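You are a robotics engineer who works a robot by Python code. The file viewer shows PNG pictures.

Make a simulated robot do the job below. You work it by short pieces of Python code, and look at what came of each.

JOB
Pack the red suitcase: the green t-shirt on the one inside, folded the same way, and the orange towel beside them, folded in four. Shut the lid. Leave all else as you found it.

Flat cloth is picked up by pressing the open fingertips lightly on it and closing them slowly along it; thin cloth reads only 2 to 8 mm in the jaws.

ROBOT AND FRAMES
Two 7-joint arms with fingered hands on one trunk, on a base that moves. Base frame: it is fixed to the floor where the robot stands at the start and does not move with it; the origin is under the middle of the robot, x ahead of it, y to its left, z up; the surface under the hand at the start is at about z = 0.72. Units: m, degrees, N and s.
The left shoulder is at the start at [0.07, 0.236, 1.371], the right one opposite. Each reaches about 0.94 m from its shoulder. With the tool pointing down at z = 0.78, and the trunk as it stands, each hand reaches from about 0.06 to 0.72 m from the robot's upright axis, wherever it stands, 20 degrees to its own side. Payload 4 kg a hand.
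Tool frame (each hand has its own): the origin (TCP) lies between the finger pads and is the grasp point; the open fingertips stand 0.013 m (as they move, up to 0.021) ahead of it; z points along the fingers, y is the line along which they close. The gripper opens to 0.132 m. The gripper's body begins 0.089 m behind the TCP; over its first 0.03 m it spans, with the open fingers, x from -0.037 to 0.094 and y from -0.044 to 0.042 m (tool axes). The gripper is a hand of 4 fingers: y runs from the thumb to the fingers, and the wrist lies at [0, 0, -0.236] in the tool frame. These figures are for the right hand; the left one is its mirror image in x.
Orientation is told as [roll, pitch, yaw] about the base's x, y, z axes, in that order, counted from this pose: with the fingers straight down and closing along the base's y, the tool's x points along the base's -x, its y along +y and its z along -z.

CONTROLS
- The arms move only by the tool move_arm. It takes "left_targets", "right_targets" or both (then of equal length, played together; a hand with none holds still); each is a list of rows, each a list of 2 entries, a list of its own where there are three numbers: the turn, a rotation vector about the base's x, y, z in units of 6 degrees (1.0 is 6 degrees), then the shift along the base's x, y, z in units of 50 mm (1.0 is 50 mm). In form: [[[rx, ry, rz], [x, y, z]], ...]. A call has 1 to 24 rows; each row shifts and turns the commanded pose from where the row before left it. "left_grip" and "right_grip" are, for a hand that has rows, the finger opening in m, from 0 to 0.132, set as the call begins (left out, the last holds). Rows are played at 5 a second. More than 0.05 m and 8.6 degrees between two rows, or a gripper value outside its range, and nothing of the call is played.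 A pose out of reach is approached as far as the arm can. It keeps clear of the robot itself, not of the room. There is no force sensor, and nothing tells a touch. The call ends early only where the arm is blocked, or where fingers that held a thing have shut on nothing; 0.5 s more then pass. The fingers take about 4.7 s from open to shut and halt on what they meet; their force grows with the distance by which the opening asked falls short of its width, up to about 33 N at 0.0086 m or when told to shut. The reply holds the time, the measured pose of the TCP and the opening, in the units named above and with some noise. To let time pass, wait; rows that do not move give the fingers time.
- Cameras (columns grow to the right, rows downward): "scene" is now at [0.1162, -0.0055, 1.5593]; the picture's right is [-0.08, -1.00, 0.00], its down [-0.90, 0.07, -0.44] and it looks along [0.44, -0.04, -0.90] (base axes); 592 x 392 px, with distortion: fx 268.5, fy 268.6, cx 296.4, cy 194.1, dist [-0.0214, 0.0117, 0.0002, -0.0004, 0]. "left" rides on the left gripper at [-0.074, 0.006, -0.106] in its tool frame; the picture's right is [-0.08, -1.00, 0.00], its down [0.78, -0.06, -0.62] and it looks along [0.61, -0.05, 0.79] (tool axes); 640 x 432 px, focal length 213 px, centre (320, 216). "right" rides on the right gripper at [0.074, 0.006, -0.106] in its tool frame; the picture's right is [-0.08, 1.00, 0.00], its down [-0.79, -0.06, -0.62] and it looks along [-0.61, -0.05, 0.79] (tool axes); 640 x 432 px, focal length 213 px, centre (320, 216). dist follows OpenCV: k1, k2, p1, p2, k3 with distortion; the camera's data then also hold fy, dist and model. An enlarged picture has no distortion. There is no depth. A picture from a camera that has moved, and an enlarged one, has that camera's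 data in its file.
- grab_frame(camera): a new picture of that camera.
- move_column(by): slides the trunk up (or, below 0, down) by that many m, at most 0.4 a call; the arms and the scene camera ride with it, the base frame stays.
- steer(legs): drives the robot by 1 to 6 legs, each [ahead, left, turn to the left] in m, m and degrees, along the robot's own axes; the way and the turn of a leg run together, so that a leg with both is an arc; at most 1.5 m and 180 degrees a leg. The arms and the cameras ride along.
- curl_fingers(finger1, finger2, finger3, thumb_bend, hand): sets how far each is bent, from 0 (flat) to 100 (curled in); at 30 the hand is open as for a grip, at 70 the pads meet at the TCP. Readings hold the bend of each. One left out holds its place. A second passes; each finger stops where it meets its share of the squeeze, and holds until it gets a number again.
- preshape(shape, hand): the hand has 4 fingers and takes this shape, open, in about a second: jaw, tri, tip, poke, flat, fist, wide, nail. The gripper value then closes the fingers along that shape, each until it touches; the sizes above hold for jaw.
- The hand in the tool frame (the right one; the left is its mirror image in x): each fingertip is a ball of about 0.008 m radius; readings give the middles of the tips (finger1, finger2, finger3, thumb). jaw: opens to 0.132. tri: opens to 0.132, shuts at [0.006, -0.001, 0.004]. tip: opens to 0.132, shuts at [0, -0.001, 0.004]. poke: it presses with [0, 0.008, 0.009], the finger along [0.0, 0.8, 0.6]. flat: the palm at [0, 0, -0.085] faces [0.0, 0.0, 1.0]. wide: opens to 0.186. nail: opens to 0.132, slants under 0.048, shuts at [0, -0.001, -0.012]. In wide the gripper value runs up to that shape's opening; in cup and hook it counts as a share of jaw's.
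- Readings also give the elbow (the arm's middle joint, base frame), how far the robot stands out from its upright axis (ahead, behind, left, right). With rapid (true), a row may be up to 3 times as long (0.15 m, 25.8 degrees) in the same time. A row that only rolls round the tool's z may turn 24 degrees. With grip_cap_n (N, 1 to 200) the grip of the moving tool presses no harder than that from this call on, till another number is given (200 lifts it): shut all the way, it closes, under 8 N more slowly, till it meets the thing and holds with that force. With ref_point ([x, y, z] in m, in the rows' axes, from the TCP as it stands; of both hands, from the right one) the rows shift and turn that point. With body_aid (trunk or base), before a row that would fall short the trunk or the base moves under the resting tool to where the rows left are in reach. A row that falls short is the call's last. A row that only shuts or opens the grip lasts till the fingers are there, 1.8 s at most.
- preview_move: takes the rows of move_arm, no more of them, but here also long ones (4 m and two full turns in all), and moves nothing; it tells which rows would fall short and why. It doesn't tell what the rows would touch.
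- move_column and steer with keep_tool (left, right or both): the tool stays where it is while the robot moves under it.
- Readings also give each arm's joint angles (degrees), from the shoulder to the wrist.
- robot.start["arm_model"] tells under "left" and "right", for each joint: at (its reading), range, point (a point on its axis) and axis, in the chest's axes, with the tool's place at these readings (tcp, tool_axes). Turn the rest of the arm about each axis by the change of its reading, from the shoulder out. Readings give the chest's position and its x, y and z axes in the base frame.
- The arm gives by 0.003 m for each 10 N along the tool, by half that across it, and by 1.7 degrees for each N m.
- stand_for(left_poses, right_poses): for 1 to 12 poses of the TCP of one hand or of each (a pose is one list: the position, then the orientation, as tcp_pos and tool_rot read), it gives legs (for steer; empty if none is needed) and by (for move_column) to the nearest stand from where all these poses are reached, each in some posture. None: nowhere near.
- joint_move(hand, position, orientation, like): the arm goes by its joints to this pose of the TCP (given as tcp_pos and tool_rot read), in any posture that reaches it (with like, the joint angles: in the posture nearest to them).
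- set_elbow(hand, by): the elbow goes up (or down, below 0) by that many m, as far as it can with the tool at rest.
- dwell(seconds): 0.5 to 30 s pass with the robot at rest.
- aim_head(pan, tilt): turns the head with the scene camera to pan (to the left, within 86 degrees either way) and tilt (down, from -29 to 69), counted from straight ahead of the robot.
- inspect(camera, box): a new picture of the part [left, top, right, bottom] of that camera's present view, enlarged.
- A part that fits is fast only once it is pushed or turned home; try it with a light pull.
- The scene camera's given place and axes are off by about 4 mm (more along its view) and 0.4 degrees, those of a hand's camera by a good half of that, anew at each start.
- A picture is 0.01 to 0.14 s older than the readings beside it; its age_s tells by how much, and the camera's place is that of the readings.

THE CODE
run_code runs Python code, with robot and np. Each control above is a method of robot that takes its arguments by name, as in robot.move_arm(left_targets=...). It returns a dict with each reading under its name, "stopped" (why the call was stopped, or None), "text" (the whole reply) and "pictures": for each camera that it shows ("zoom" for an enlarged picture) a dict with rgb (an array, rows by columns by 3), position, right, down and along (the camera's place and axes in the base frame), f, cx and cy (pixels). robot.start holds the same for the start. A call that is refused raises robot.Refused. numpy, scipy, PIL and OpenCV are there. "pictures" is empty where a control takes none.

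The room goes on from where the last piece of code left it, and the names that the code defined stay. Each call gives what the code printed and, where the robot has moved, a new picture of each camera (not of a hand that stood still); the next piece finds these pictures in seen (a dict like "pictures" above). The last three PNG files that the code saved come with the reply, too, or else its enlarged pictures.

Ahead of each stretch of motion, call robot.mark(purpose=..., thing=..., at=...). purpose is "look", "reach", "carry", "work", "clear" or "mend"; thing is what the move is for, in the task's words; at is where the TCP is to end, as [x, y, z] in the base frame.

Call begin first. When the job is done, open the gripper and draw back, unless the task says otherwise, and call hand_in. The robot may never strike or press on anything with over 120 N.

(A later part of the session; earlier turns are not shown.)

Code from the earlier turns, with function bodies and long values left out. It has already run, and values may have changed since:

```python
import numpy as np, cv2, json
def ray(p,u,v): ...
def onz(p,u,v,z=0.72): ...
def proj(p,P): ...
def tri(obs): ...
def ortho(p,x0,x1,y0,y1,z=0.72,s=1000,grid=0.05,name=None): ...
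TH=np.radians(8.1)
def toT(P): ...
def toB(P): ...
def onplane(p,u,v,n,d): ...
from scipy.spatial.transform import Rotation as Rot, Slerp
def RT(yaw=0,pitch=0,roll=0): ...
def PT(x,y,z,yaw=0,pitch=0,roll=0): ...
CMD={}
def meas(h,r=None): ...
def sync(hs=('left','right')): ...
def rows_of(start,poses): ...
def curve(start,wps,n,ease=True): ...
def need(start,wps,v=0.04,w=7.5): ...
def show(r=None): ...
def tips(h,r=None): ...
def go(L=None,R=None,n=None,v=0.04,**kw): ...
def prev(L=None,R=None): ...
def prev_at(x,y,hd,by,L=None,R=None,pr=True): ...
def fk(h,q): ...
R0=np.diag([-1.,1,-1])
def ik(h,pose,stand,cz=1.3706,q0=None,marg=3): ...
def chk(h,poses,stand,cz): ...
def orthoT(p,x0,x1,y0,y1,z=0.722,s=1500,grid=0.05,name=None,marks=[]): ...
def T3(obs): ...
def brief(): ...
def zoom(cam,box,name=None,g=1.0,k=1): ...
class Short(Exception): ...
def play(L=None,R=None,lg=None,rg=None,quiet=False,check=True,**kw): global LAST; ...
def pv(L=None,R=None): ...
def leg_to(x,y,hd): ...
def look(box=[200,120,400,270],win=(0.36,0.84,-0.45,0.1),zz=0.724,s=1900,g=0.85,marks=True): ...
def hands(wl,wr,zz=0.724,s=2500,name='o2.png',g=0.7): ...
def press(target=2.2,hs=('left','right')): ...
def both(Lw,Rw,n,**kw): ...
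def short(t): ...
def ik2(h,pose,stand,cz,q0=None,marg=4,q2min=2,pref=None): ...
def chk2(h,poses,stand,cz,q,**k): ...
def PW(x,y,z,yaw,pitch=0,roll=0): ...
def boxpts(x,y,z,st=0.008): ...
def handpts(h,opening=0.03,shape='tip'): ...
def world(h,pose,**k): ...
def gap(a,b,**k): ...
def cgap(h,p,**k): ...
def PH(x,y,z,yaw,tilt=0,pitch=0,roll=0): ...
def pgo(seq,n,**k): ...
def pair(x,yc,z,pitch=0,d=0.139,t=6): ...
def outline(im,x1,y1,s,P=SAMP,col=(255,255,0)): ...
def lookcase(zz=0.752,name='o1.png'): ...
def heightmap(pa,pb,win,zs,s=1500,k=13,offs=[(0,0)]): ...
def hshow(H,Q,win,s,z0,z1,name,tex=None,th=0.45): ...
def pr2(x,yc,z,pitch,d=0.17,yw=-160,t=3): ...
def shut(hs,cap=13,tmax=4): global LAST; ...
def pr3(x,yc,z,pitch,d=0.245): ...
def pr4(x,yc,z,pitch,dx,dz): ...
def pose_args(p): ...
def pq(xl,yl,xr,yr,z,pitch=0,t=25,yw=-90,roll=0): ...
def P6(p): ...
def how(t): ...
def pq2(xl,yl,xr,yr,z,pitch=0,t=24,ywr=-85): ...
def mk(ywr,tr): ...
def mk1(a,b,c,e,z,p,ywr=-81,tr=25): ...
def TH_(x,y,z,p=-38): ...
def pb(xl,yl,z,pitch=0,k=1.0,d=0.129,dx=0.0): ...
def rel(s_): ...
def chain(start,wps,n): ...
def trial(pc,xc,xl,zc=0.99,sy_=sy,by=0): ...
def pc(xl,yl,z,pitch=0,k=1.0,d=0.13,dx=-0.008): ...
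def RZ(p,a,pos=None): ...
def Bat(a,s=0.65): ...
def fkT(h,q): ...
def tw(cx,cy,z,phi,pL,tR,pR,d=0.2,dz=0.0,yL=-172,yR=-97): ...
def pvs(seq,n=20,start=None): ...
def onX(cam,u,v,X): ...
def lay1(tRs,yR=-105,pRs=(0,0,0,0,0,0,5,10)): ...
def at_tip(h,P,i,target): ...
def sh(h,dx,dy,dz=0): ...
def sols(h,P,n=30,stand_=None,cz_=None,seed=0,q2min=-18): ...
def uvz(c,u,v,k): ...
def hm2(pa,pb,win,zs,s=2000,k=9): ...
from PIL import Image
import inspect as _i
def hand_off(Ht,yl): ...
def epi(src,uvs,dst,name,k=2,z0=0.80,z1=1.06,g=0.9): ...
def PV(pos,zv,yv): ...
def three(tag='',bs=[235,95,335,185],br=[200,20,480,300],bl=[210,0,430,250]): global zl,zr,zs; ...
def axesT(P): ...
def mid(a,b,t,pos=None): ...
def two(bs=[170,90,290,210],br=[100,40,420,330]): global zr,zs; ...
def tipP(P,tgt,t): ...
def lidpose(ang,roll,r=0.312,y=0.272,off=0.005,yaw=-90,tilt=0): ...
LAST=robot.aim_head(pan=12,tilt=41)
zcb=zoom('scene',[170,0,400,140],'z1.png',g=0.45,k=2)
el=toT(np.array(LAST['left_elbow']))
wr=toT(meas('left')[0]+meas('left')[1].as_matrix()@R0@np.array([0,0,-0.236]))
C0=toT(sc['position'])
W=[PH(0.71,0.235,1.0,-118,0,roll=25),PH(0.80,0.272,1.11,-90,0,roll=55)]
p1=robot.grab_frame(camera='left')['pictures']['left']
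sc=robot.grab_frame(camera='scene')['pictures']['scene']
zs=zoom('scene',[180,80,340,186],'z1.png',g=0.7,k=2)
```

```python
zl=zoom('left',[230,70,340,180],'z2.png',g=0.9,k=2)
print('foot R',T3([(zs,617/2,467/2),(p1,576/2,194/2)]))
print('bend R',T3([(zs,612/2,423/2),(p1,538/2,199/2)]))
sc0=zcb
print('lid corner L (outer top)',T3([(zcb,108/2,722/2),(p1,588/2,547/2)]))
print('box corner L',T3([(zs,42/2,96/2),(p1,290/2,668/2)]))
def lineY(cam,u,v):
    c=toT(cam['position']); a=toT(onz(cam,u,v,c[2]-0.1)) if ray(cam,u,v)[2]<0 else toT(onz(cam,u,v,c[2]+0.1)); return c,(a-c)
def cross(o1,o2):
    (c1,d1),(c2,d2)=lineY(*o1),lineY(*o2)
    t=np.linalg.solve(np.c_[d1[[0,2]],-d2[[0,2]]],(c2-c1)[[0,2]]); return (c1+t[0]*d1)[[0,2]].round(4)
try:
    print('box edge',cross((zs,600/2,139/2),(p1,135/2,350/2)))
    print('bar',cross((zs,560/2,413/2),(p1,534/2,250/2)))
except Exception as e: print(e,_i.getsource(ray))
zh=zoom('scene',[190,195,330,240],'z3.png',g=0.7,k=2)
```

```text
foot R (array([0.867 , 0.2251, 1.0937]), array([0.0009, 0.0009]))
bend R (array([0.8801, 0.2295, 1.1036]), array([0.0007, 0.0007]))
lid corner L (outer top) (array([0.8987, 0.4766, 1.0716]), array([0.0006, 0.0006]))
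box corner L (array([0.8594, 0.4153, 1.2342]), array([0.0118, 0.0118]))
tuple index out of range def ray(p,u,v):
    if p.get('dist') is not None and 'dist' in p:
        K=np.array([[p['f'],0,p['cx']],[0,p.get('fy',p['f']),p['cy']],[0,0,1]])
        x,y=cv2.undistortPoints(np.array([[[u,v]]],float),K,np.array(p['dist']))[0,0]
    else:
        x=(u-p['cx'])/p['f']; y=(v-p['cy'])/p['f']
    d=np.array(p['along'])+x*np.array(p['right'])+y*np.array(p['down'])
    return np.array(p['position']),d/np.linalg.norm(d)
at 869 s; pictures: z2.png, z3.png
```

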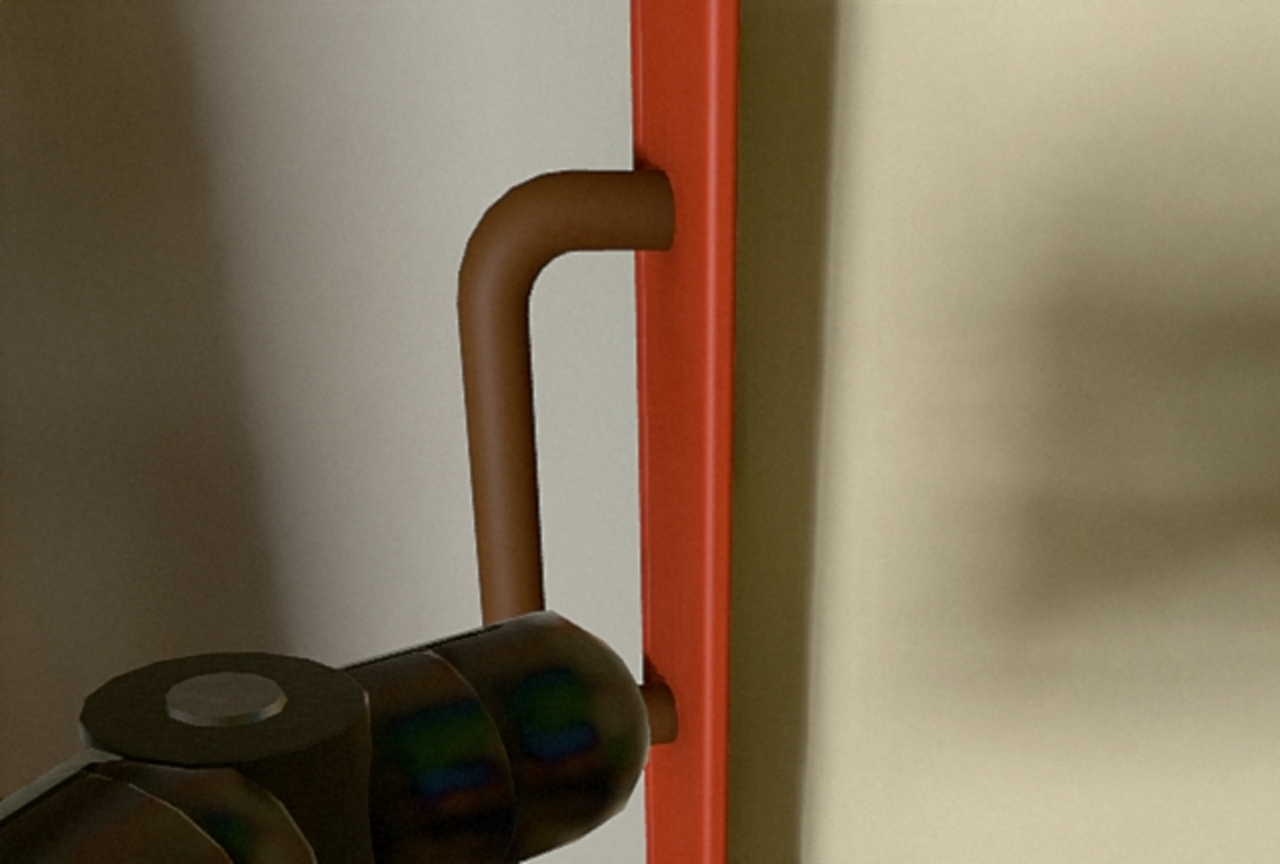

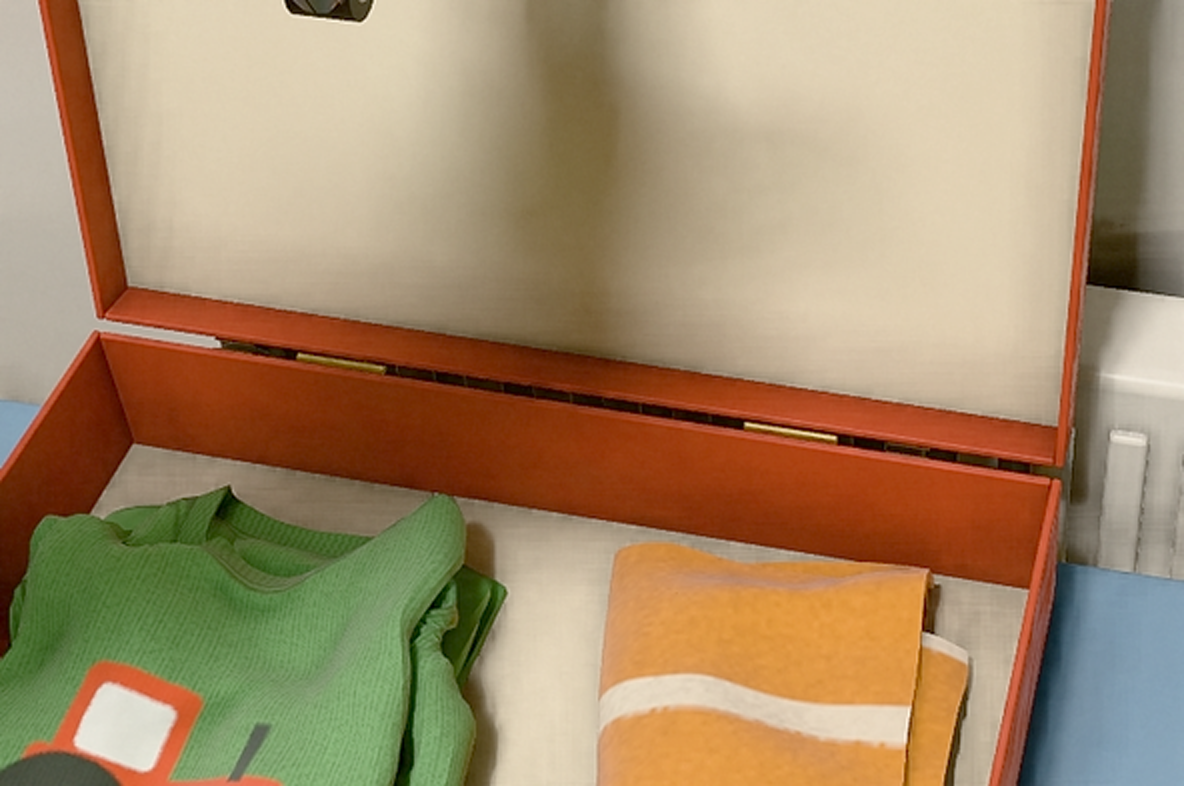

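```python
def lineY(cam,u,v):
    c,d=ray(cam,u,v); return toT(c),Rot.from_euler('z',-TH).apply(d)
def onY(cam,u,v,Y):
    c,d=lineY(cam,u,v); return c+d*(Y-c[1])/d[1]
def onXp(cam,u,v,X):
    c,d=lineY(cam,u,v); return c+d*(X-c[0])/d[0]
print('lid corner inner lip',onY(p1,589/2,547/2,0.488).round(4),'outer',onY(p1,576/2,540/2,0.488).round(4))
for X in (0.89,0.90,0.91,0.92):
    a=onXp(zl,668/2,210/2,X); b=onXp(zl,672/2,712/2,X); c=onXp(zl,500/2,450/2,X+0.004)
    print(X,a.round(4),b.round(4),'mid',round((a[1]+b[1])/2,4),'bar',c.round(4),'dia',np.linalg.norm(onXp(zl,467/2,450/2,X)-onXp(zl,535/2,450/2,X)).round(4))
print('hinge',cross((zh,341/2,363/2),(p1,899/2,370/2)),T3([(zh,341/2,363/2),(p1,899/2,370/2)]))
print('box edge',cross((zs,600/2,139/2),(p1,135/2,350/2)))
print('case corner FL top',onY(p1,1241/2,735/2,0.488).round(4),'back L top',onY(p1,858/2,470/2,0.488).round(4))
```

```text
lid corner inner lip [0.9053 0.488  1.0662] outer [0.917  0.488  1.0718]
0.89 [0.89   0.2296 1.0818] [0.89  0.284 1.082] mid 0.2568 bar [0.894  0.2526 1.1001] dia 0.0076
0.9 [0.9    0.2315 1.0764] [0.9    0.2891 1.0766] mid 0.2603 bar [0.904  0.2557 1.0959] dia 0.008
0.91 [0.91   0.2333 1.071 ] [0.91   0.2941 1.0712] mid 0.2637 bar [0.914  0.2589 1.0917] dia 0.0084
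0.92 [0.92   0.2352 1.0656] [0.92   0.2991 1.0659] mid 0.2672 bar [0.924  0.262  1.0875] dia 0.0089
hinge [0.8484 0.7882] (array([0.8485, 0.3694, 0.7878]), array([0.0018, 0.0018]))
box edge [0.8728 1.2209]
case corner FL top [0.5611 0.488  0.7841] back L top [0.8425 0.488  0.7773]
at 869 s; pictures: none, as the robot has not moved
```

```python
def barpose(bar,roll,back=0.0,dy=0.0,y=0.2665):
    P=PH(bar[0],y,bar[1],-90,0,roll=roll); M=P[1].as_matrix()@R0
    return (P[0]-(0.003+back)*M[:,2]+dy*M[:,1],P[1])
P=barpose((0.92,1.089),49,0.028,0.005)
pts=world('left',P,opening=0.026,shape='jaw'); print(toT(P[0]),'box clearance',np.hypot(np.maximum(0.873-pts[:,0],0),np.maximum(1.221-pts[:,2],0)).min())
pts=world('left',barpose((0.92,1.089),49,0,0.005),opening=0.026,shape='jaw'); print('at grasp',np.hypot(np.maximum(0.873-pts[:,0],0),np.maximum(1.221-pts[:,2],0)).min())
go([PH(0.86,0.268,1.118,-90,0,roll=51),P],None,n=7,lg=0.026,grip_cap_n=10)
p2=robot.grab_frame(camera='left')['pictures']['left']
zl2=zoom('left',[230,80,420,260],'z2.png',g=0.8,k=2)
zs2=zoom('scene',[200,90,300,170],'z1.png',g=0.7,k=2)
print(tips('left').round(4))
```

```text
[0.8999 0.2665 1.1131] box clearance 0.019221610487078305
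at grasp 0.01995639678499393
t 870.9 stopped None base [0.0874, -0.0131, 8.0] chest z 1.2738
  left T [0.9006 0.2662 1.112 ] rpy [ 49.1  -0.1 -90.1] err mm [ 0.7 -0.2 -1.1] w 0.0275 bend [62.0, 62.0, 62.0, 62.0] q [98.4, 43.8, -94.2, 78.9, -50.7, -21.5, 118.6]
  right T [ 0.5496 -0.0805  0.8302] rpy [ 28.1   4.9 -91.9] err mm [0.  0.1 0.1] w 0.0562 bend [42.0, 42.0, 42.0, 67.0] q [3.2, 4.3, -21.5, 117.0, -72.1, -92.2, 97.0]
[[0.9181 0.2429 1.1249]
 [0.9177 0.2664 1.1246]
 [0.9183 0.2897 1.1238]
 [0.8879 0.2664 1.0936]]
at 871 s; pictures: scene, left, z2.png, z1.png
```

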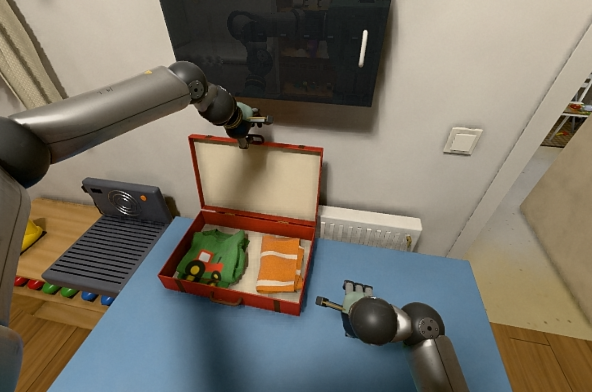

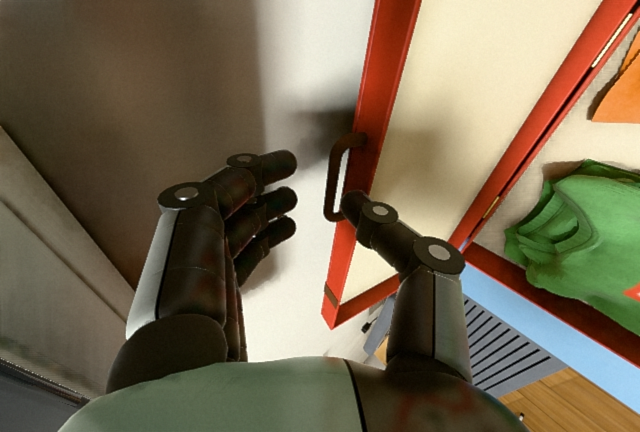

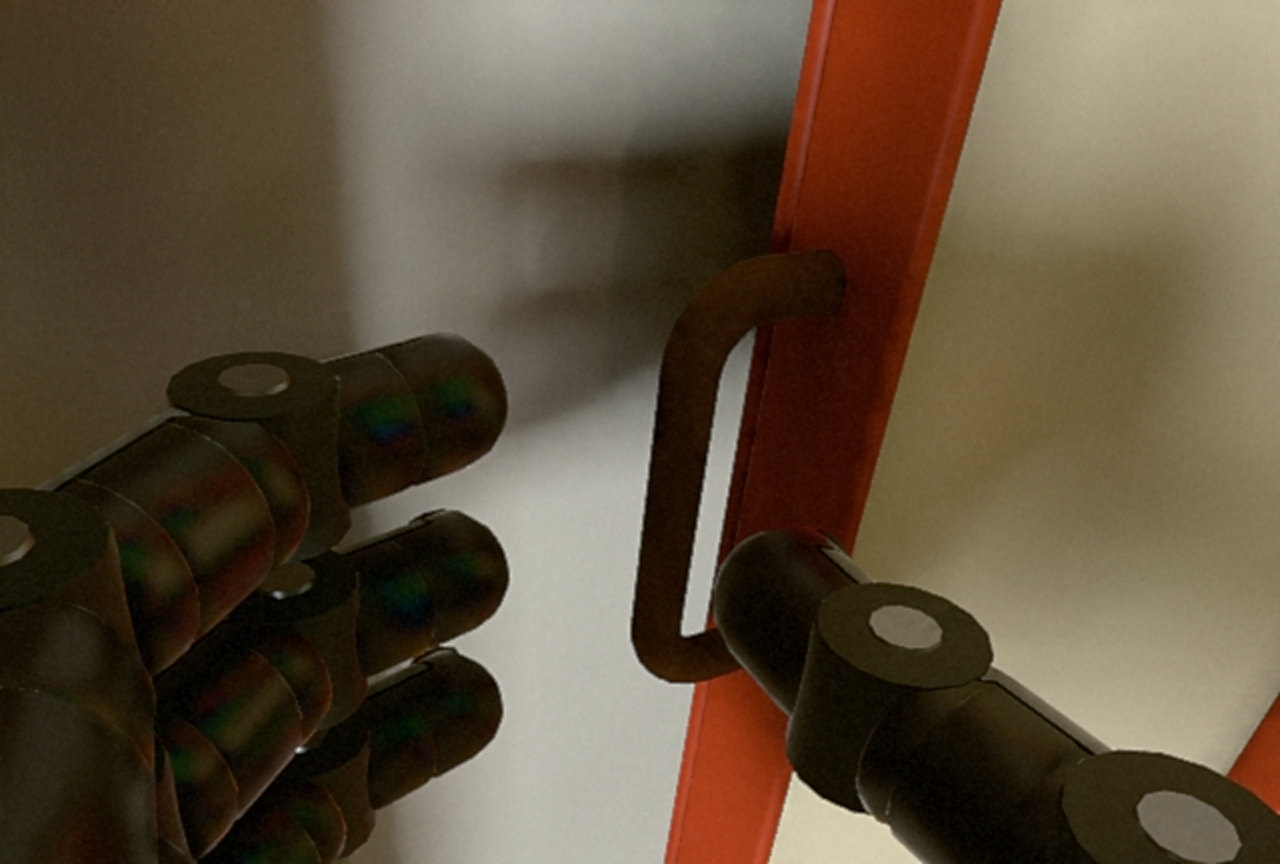

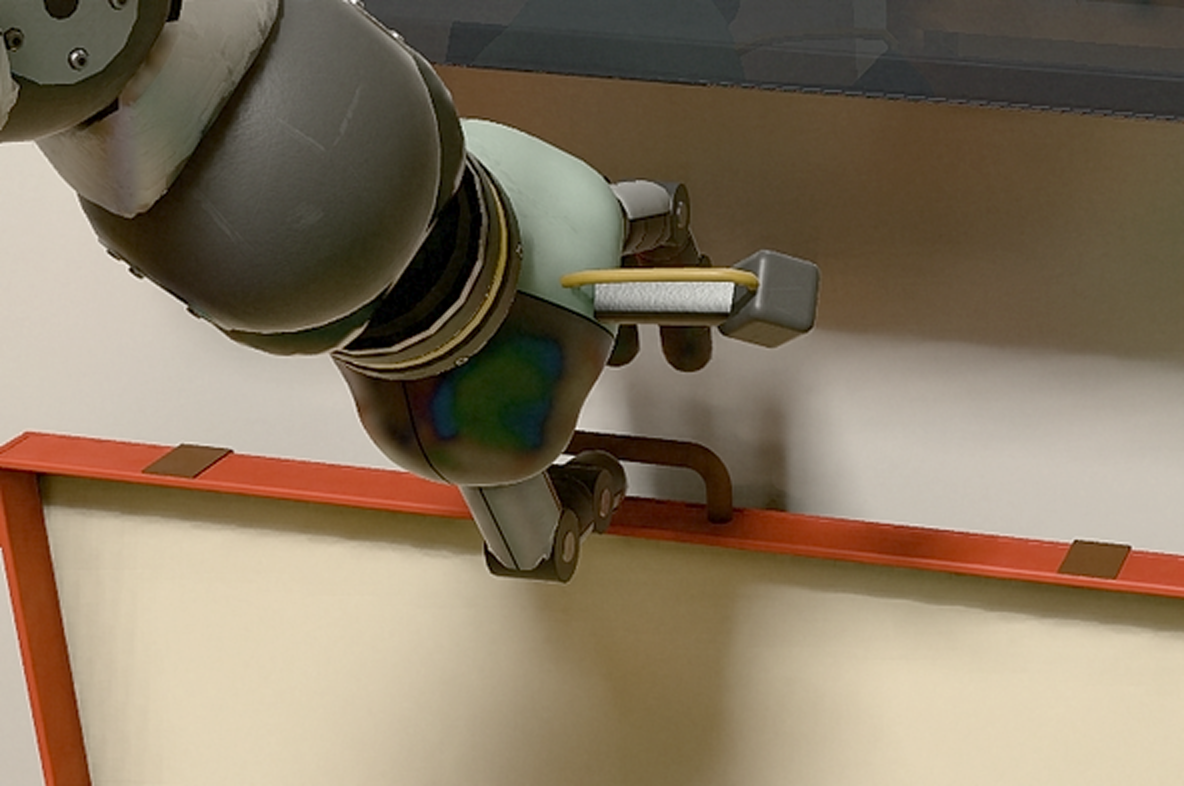

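```python
print('bar',cross((zl,500/2,450/2),(zl2,673/2,480/2)))
print('foot R',T3([(zl,660/2,210/2),(zl2,820/2,283/2)]))
print('bend R',T3([(zl,520/2,232/2),(zl2,718/2,315/2)]))
print('lip',cross((zl,737/2,300/2),(zl2,930/2,280/2)),'outer',cross((zl,636/2,300/2),(zl2,778/2,200/2)))
print('corner',T3([(p1,589/2,547/2),(p2,333,329)]))
print('hinge L',T3([(p1,899/2,370/2),(p2,491,207)]),'hinge R',T3([(p1,1066/2,58/2),(p2,611,40)]))
print('fingertip check',[ (proj(zl2,np.array([toB(t)]))*2).round(0) for t in tips('left')])
```

```text
bar [0.9124 1.0924]
foot R (array([0.9082, 0.2336, 1.0733]), array([0.0007, 0.0007]))
bend R (array([0.9109, 0.2359, 1.0892]), array([0.0008, 0.0008]))
lip [0.8935 1.0714] outer [0.9206 1.0699]
corner (array([0.8956, 0.4733, 1.0724]), array([0.0008, 0.0008]))
hinge L (array([0.8459, 0.3641, 0.7958]), array([0.0001, 0.0001])) hinge R (array([0.8441, 0.1615, 0.793 ]), array([0.0008, 0.0008]))
fingertip check [array([[451., 403.]]), array([[458., 574.]]), array([[463., 706.]]), array([[790., 605.]])]
at 871 s; pictures: none, as the robot has not moved
```

```python
BAR=(0.9124,1.0924)
go([barpose(BAR,49,0.012,0.004,y=0.264),barpose(BAR,49,0.0,0.002,y=0.264)],None,n=4)
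play([barpose(BAR,49,0.0,0.0,y=0.264)]*4,None,lg=0.0,grip_cap_n=10,quiet=True,check=False); brief()
LAST=robot.dwell(seconds=0.5); brief(); print(tips('left').round(4),LAST['left_bend'])
zl2=zoom('left',[230,80,420,260],'z2.png',g=0.6,k=2)
```

```text
t 872.2 stopped None base [0.0874, -0.0131, 8.0] chest z 1.2737
  left T [0.9107 0.2628 1.0985] rpy [ 49.2  -0.2 -90. ] err mm [-0.6 -1.3  2.6] w 0.0257 bend [62.0, 62.0, 62.0, 63.0] q [96.6, 42.0, -94.5, 75.8, -48.5, -21.3, 117.1]
  right T [ 0.5491 -0.0806  0.8305] rpy [ 28.2   4.9 -91.8] err mm [-0.5  0.   0.4] w 0.0562 bend [42.0, 42.0, 42.0, 67.0] q [3.3, 4.3, -21.5, 116.9, -72.1, -92.1, 97.0]
873.5  | l cmd z 1.0944 dz 2.2 tipz [4.8 5.1 4.7 2.3] tipy [  7.6   7.4   6.8 -16. ] w 0.0090 | r cmd z 0.8301 dz 0.3 tipz [5.1 7.1 6.5 2.4] tipy [ 53.6  54.2  53.6 -13.1] w 0.0562
874.0  | l cmd z 1.0944 dz 0.9 tipz [4.7 5.1 4.7 2.3] tipy [  6.1   7.4   6.8 -15. ] w 0.0077 | r cmd z 0.8301 dz 0.3 tipz [5.1 7.1 6.5 2.4] tipy [ 53.6  54.2  53.6 -13.1] w 0.0562
[[0.9182 0.2397 1.0969]
 [0.9194 0.2637 1.0976]
 [0.9188 0.2865 1.0973]
 [0.9027 0.263  1.0824]] [71.0, 71.0, 70.0, 65.0]
at 874 s; pictures: scene, left, z2.png
```

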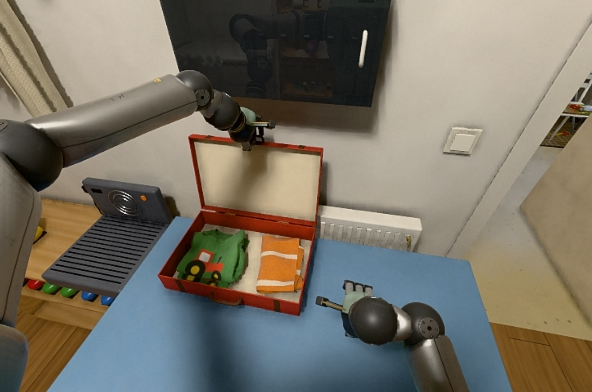

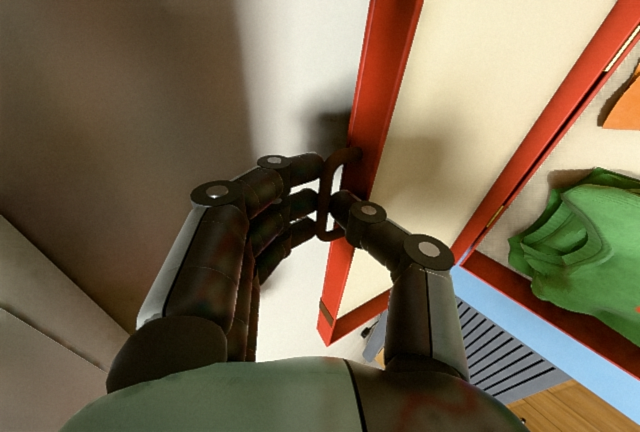

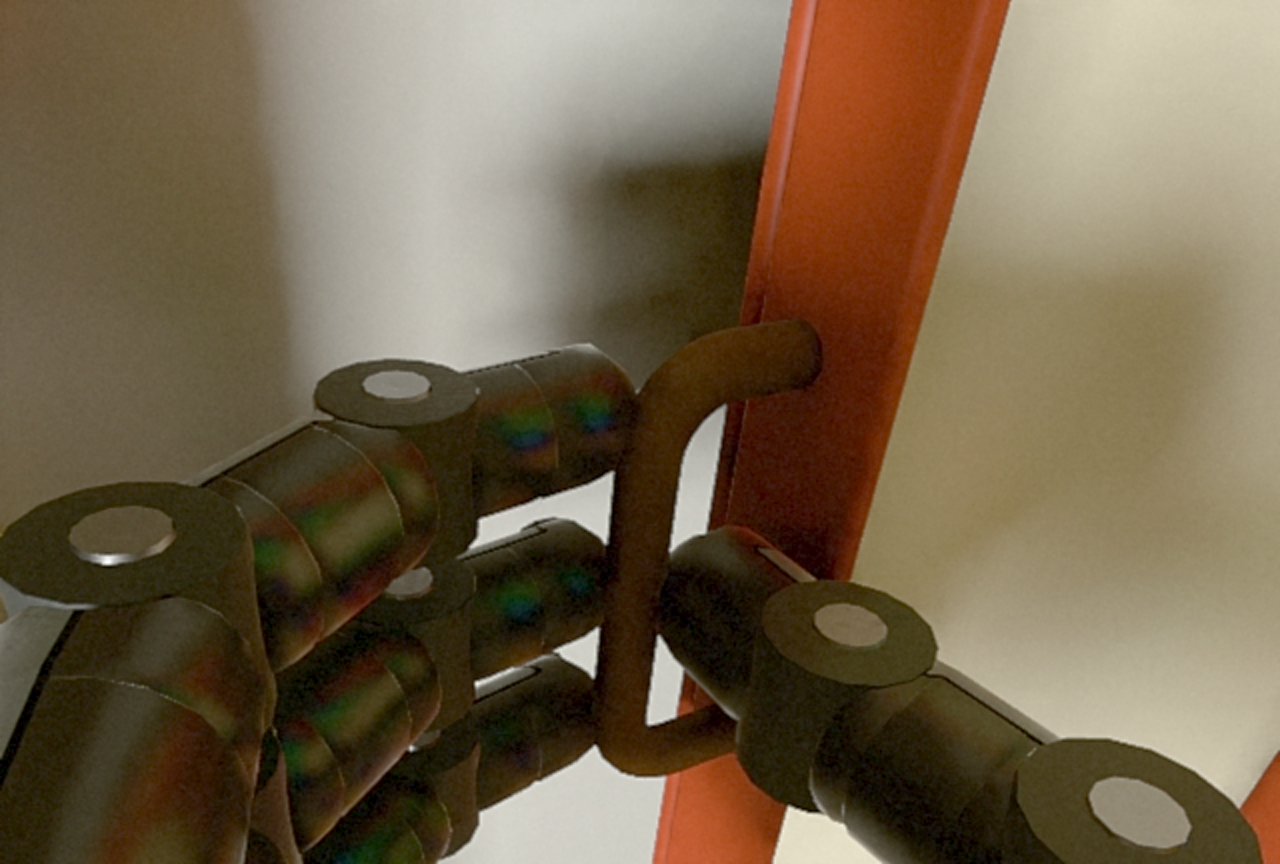

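```python
HG=np.array([0.845,0.794]); RB=0.304
def arc(a,r=None):
    roll=49+(72-49)*np.clip((102.6-a)/90,0,1); r=r or RB
    b=HG+r*np.array([-np.cos(np.radians(a)),np.sin(np.radians(a))])
    P=PH(b[0],0.264,b[1],-90,0,roll=roll); M=P[1].as_matrix()@R0
    return (P[0]-0.0035*M[:,2]+0.004*M[:,1],P[1])
print(toT(arc(102.6)[0]),toT(CMD['left'][0]))
print(pv([arc(a) for a in np.linspace(98,3,20)],None))
robot.mark(purpose='work',thing='suitcase lid (shut it)',at=[float(v) for v in arc(3)[0]])
ref=zoom('scene',[140,190,330,330])
play([arc(a) for a in (101.5,99,95,90,85,80,75,71,68)],None); brief()
zl2=zoom('left',[230,80,420,260],'z2.png',g=0.6,k=2)
now=zoom('scene',[140,190,330,330]); Image.fromarray(np.hstack([ref['rgb'],now['rgb']])).save('z1.png')
```

```text
[0.9113 0.264  1.096 ] [0.9101 0.264  1.0944]
every row is in reach
t 876.3 stopped None base [0.0874, -0.0131, 8.0] chest z 1.2735
  left T [0.7307 0.2646 1.0805] rpy [ 58.    0.2 -90.2] err mm [ 0.3  0.6 -0.6] w 0.0076 bend [71.0, 71.0, 71.0, 65.0] q [93.0, 68.2, -95.3, 123.5, -44.6, -44.7, 126.7]
  right T [ 0.5496 -0.08    0.8302] rpy [ 28.1   4.9 -91.8] err mm [-0.1  0.6  0.1] w 0.0562 bend [42.0, 42.0, 42.0, 67.0] q [3.3, 4.2, -21.2, 116.9, -72.1, -92.1, 96.8]
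876.3  | l cmd z 1.0811 dz -0.6 tipz [5.3 3.3 5.3 2.3] tipy [  5.    6.5   5.9 -15. ] w 0.0076 | r cmd z 0.8301 dz 0.1 tipz [5.1 7.1 6.5 2.4] tipy [ 53.6  54.2  53.6 -13.1] w 0.0562
at 876 s; pictures: scene, left, z2.png, z1.png
```

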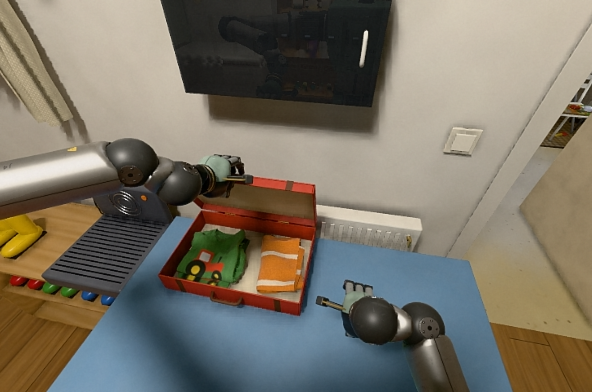

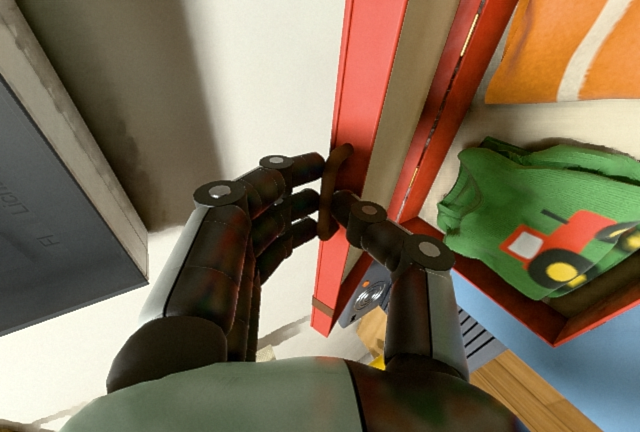

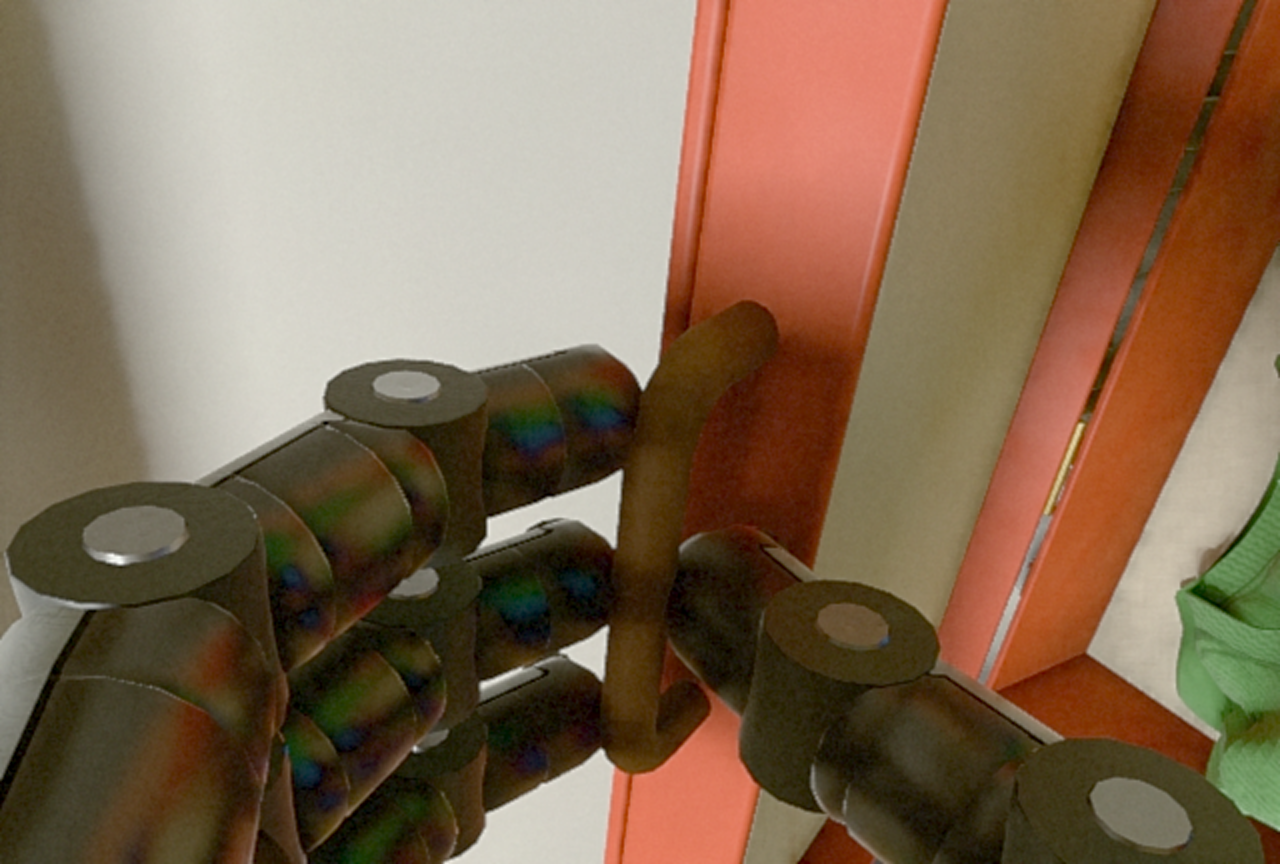

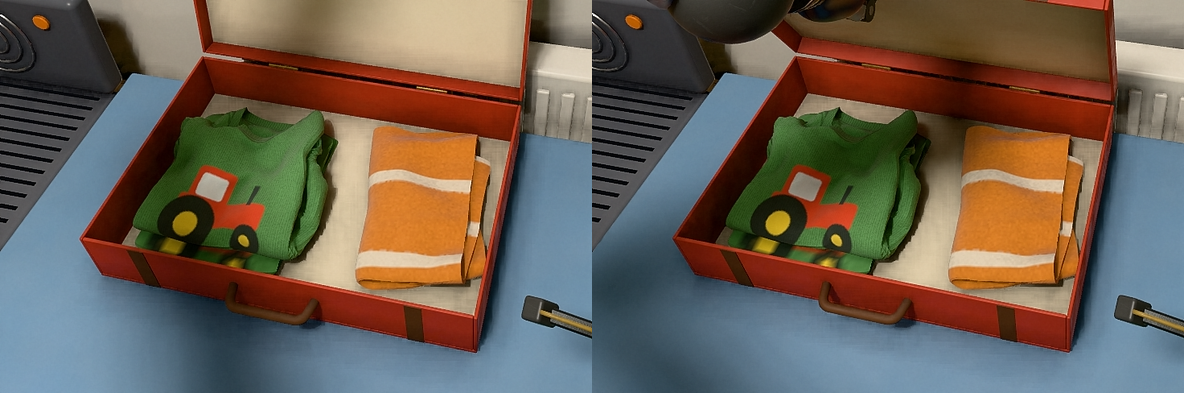

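```python
play([arc(a) for a in (66,62,58,54,50,46,42,38,34,30,26,22,18,15,12,10)],None); brief()
zl2=zoom('left',[230,80,420,260],'z2.png',g=0.6,k=2)
now=zoom('scene',[140,190,330,330],'z1.png',k=2)
```

```text
t 880.0 stopped None base [0.0874, -0.0131, 8.0] chest z 1.2745
  left T [0.5441 0.2642 0.8514] rpy [ 72.3  -0.2 -89.9] err mm [ 0.5  0.3 -0.3] w 0.0049 bend [71.0, 71.0, 71.0, 65.0] q [23.0, 62.1, -101.7, 119.4, 76.7, -28.0, 38.1]
  right T [ 0.55   -0.0804  0.83  ] rpy [ 28.1   4.9 -91.9] err mm [ 0.3  0.3 -0.1] w 0.0562 bend [42.0, 42.0, 42.0, 67.0] q [3.6, 4.6, -21.7, 116.7, -72.1, -91.8, 97.4]
880.0  | l cmd z 0.8517 dz -0.3 tipz [5.3 4.7 4.6 3.1] tipy [  5.    5.7   5.8 -16.4] w 0.0049 | r cmd z 0.8301 dz -0.1 tipz [5.1 7.1 6.5 2.4] tipy [ 53.6  54.2  53.6 -13.1] w 0.0562
at 880 s; pictures: scene, left, z2.png, z1.png
```

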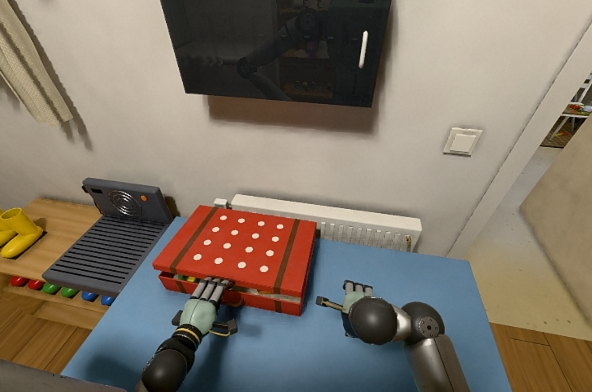

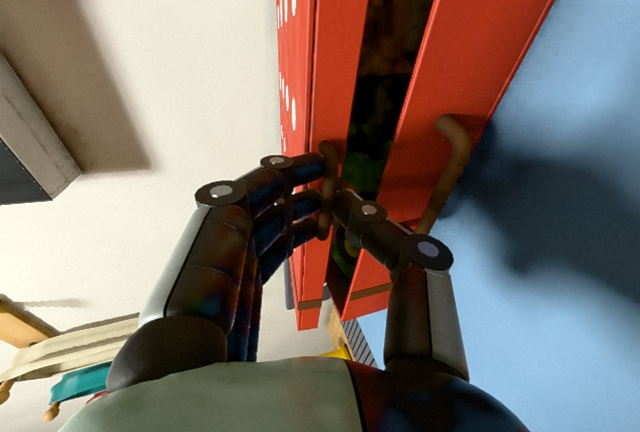

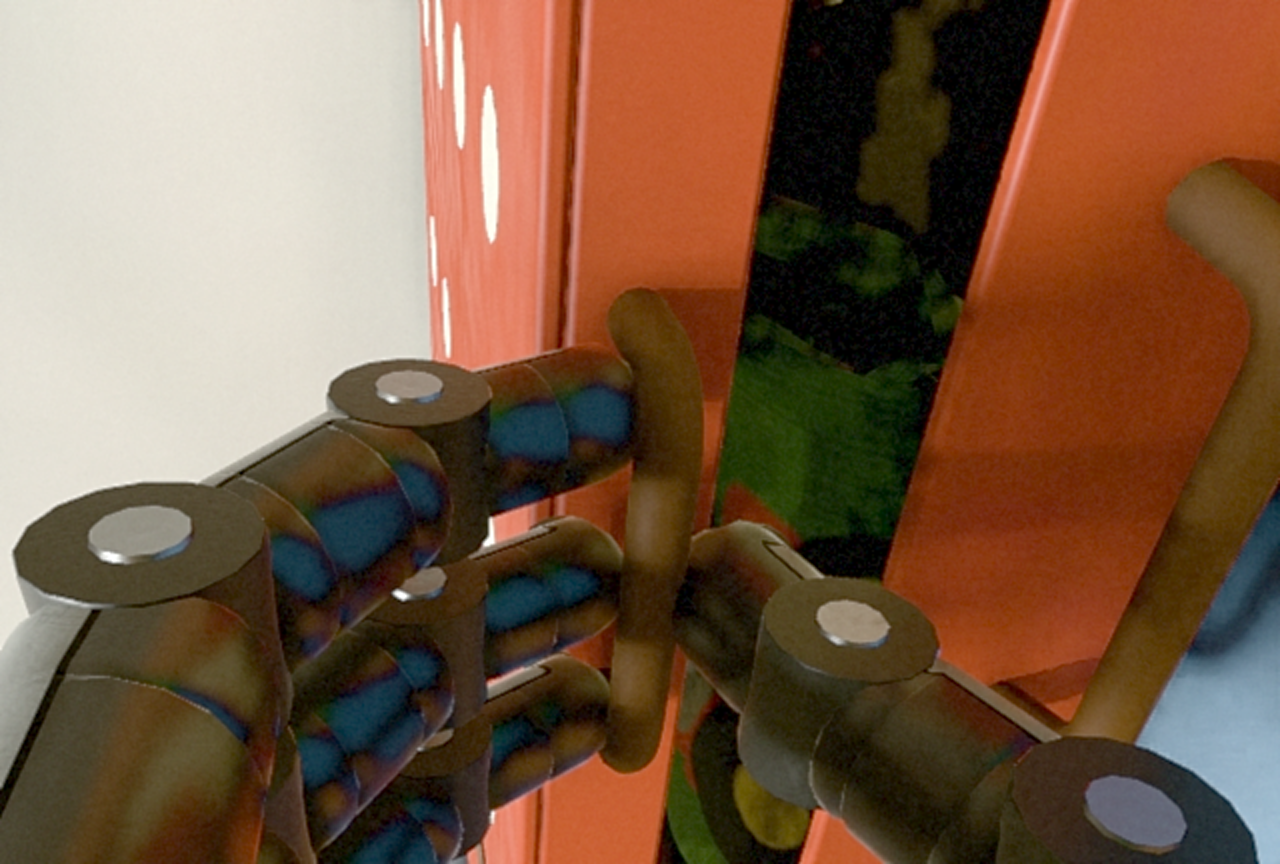

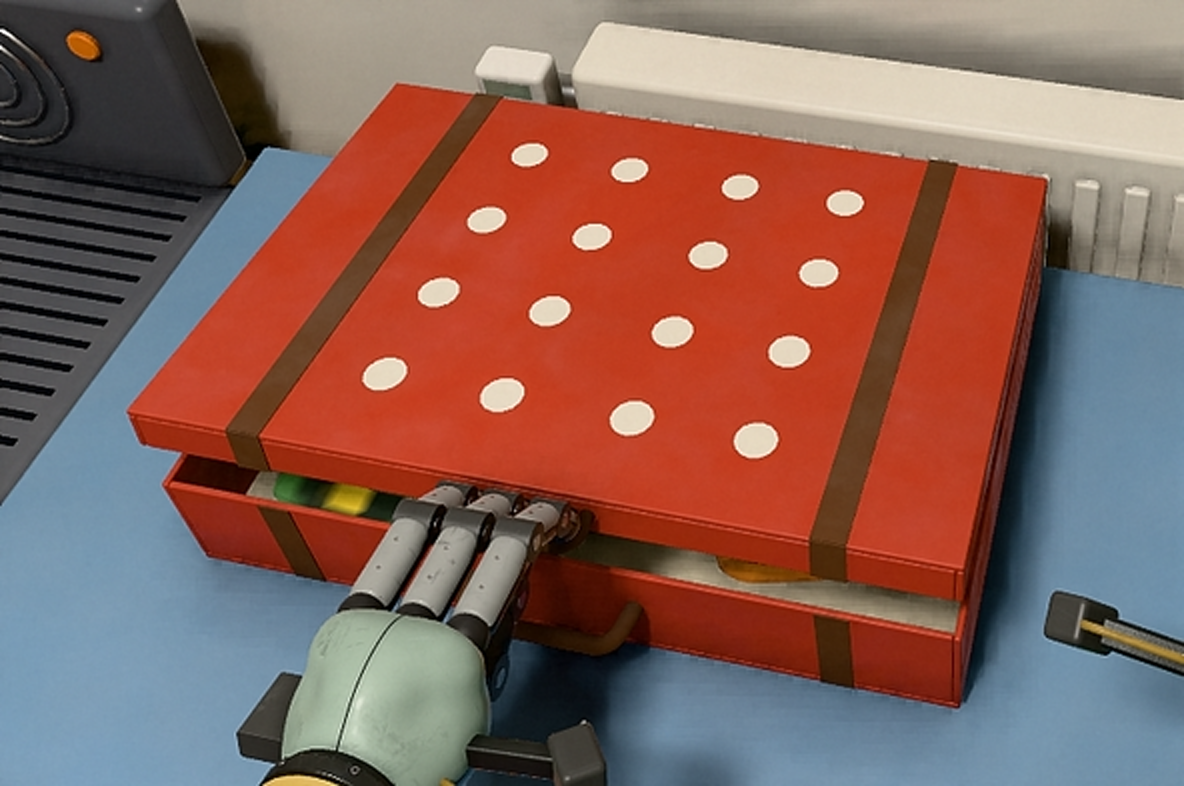

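```python
def arc2(a,roll,r=0.3045):
    b=HG+r*np.array([-np.cos(np.radians(a)),np.sin(np.radians(a))])
    P=PH(b[0],0.264,b[1],-90,0,roll=roll); M=P[1].as_matrix()@R0
    return (P[0]-0.0035*M[:,2]+0.005*M[:,1],P[1])
play([arc2(8,70),arc2(6,68),arc2(4.5,67),arc2(3.4,66),arc2(2.7,66)],None); brief()
zl2=zoom('left',[230,20,480,260],'z2.png',g=0.7,k=2)
now=zoom('scene',[140,190,330,330],'z1.png',k=2)
```

```text
t 881.3 stopped None base [0.0874, -0.0131, 8.0] chest z 1.2751
  left T [0.54   0.2639 0.8162] rpy [ 66.2  -0.3 -89.9] err mm [ 0.3 -0.   1.9] w 0.0047 bend [70.0, 70.0, 70.0, 66.0] q [20.4, 62.1, -97.4, 117.2, 68.6, -31.8, 42.8]
  right T [ 0.5491 -0.0804  0.8304] rpy [ 28.2   4.9 -91.8] err mm [-0.6  0.2  0.3] w 0.0562 bend [42.0, 42.0, 42.0, 67.0] q [3.7, 4.8, -21.9, 116.6, -72.1, -91.6, 97.7]
881.3  | l cmd z 0.8143 dz 1.9 tipz [5.6 6.2 6.1 2.7] tipy [  6.2   6.5   7.4 -14.9] w 0.0047 | r cmd z 0.8301 dz 0.3 tipz [5.1 7.1 6.5 2.4] tipy [ 53.6  54.2  53.6 -13.1] w 0.0562
at 881 s; pictures: scene, left, z2.png, z1.png
```

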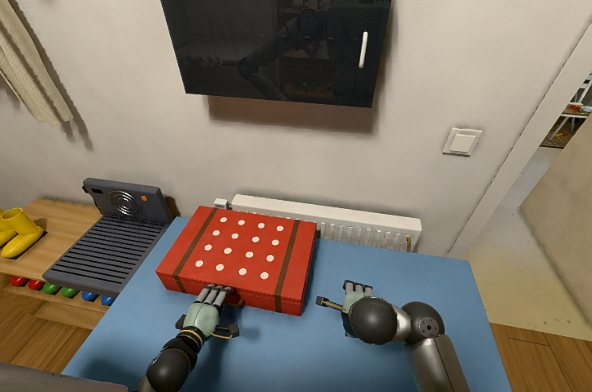

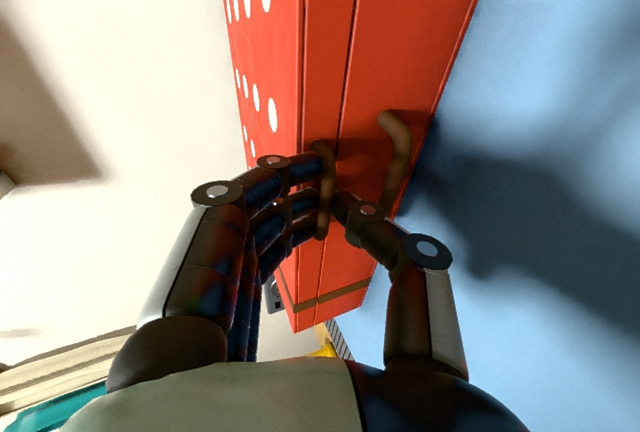

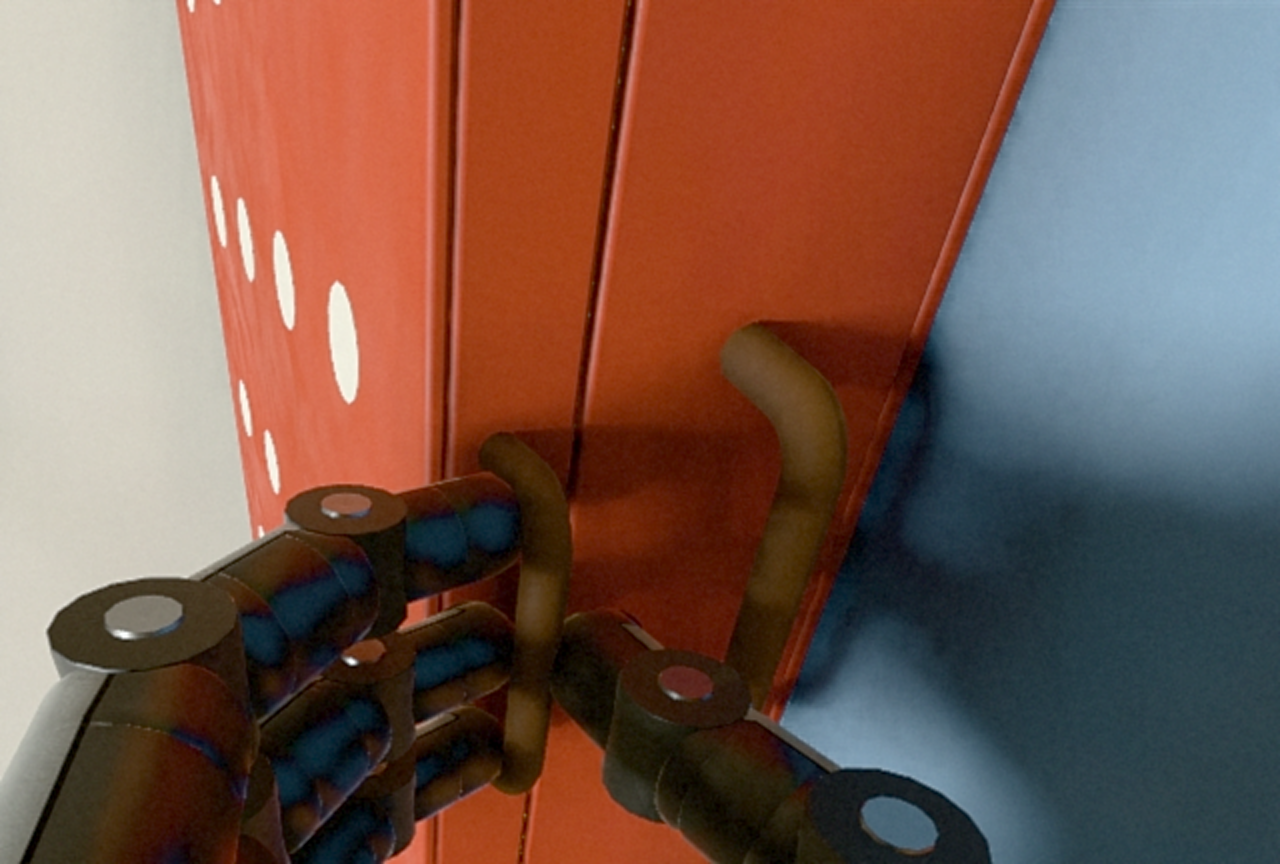

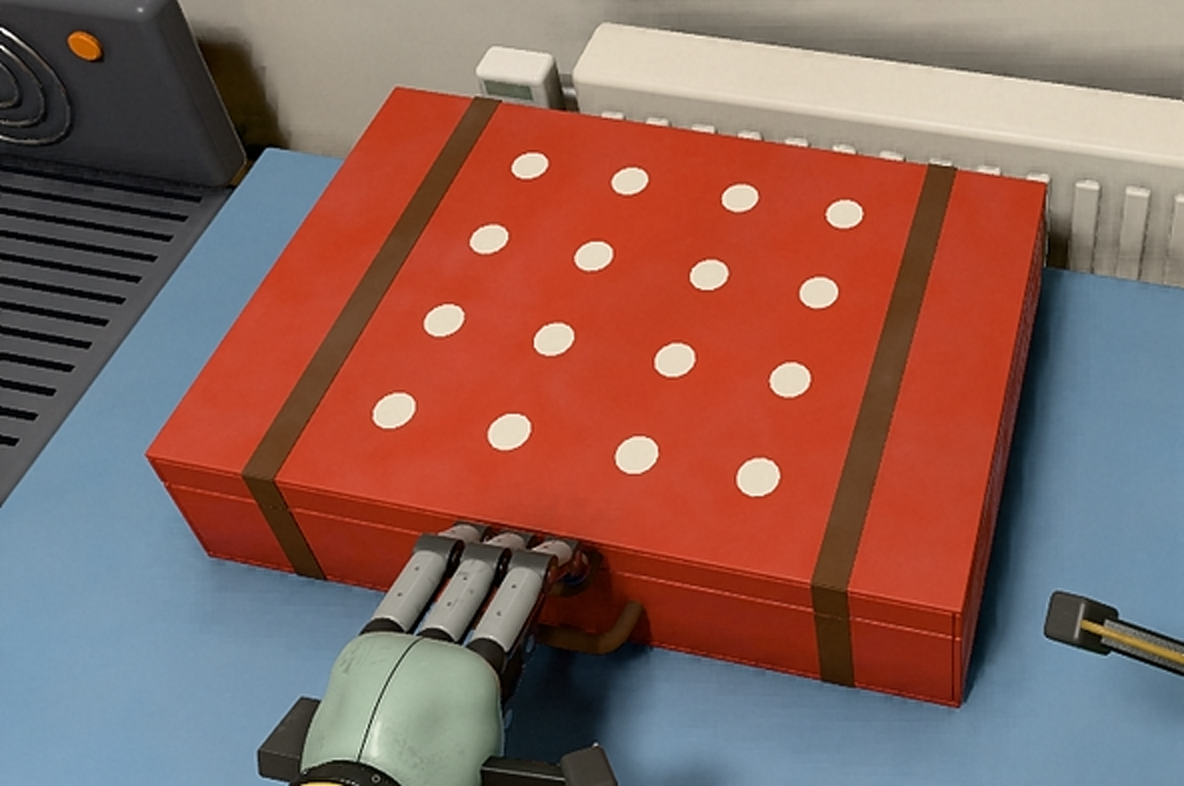

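```python
a=zoom('left',[320,20,380,80])
play([sh('left',0,0,-0.0035)],None,quiet=True); brief()
b=zoom('left',[320,20,380,80])
Image.fromarray(np.hstack([a['rgb'],b['rgb']])).save('z1.png')
now=zoom('scene',[285,215,330,320],'z2.png',k=2,g=0.7)
```

```text
882.0  | l cmd z 0.8108 dz 4.2 tipz [5.2 6.2 6.  2.1] tipy [  7.9   6.5   8.8 -14.4] w 0.0049 | r cmd z 0.8301 dz 0.2 tipz [5.1 7.1 6.5 2.4] tipy [ 53.6  54.2  53.6 -13.1] w 0.0562
at 882 s; pictures: scene, z1.png, z2.png
```

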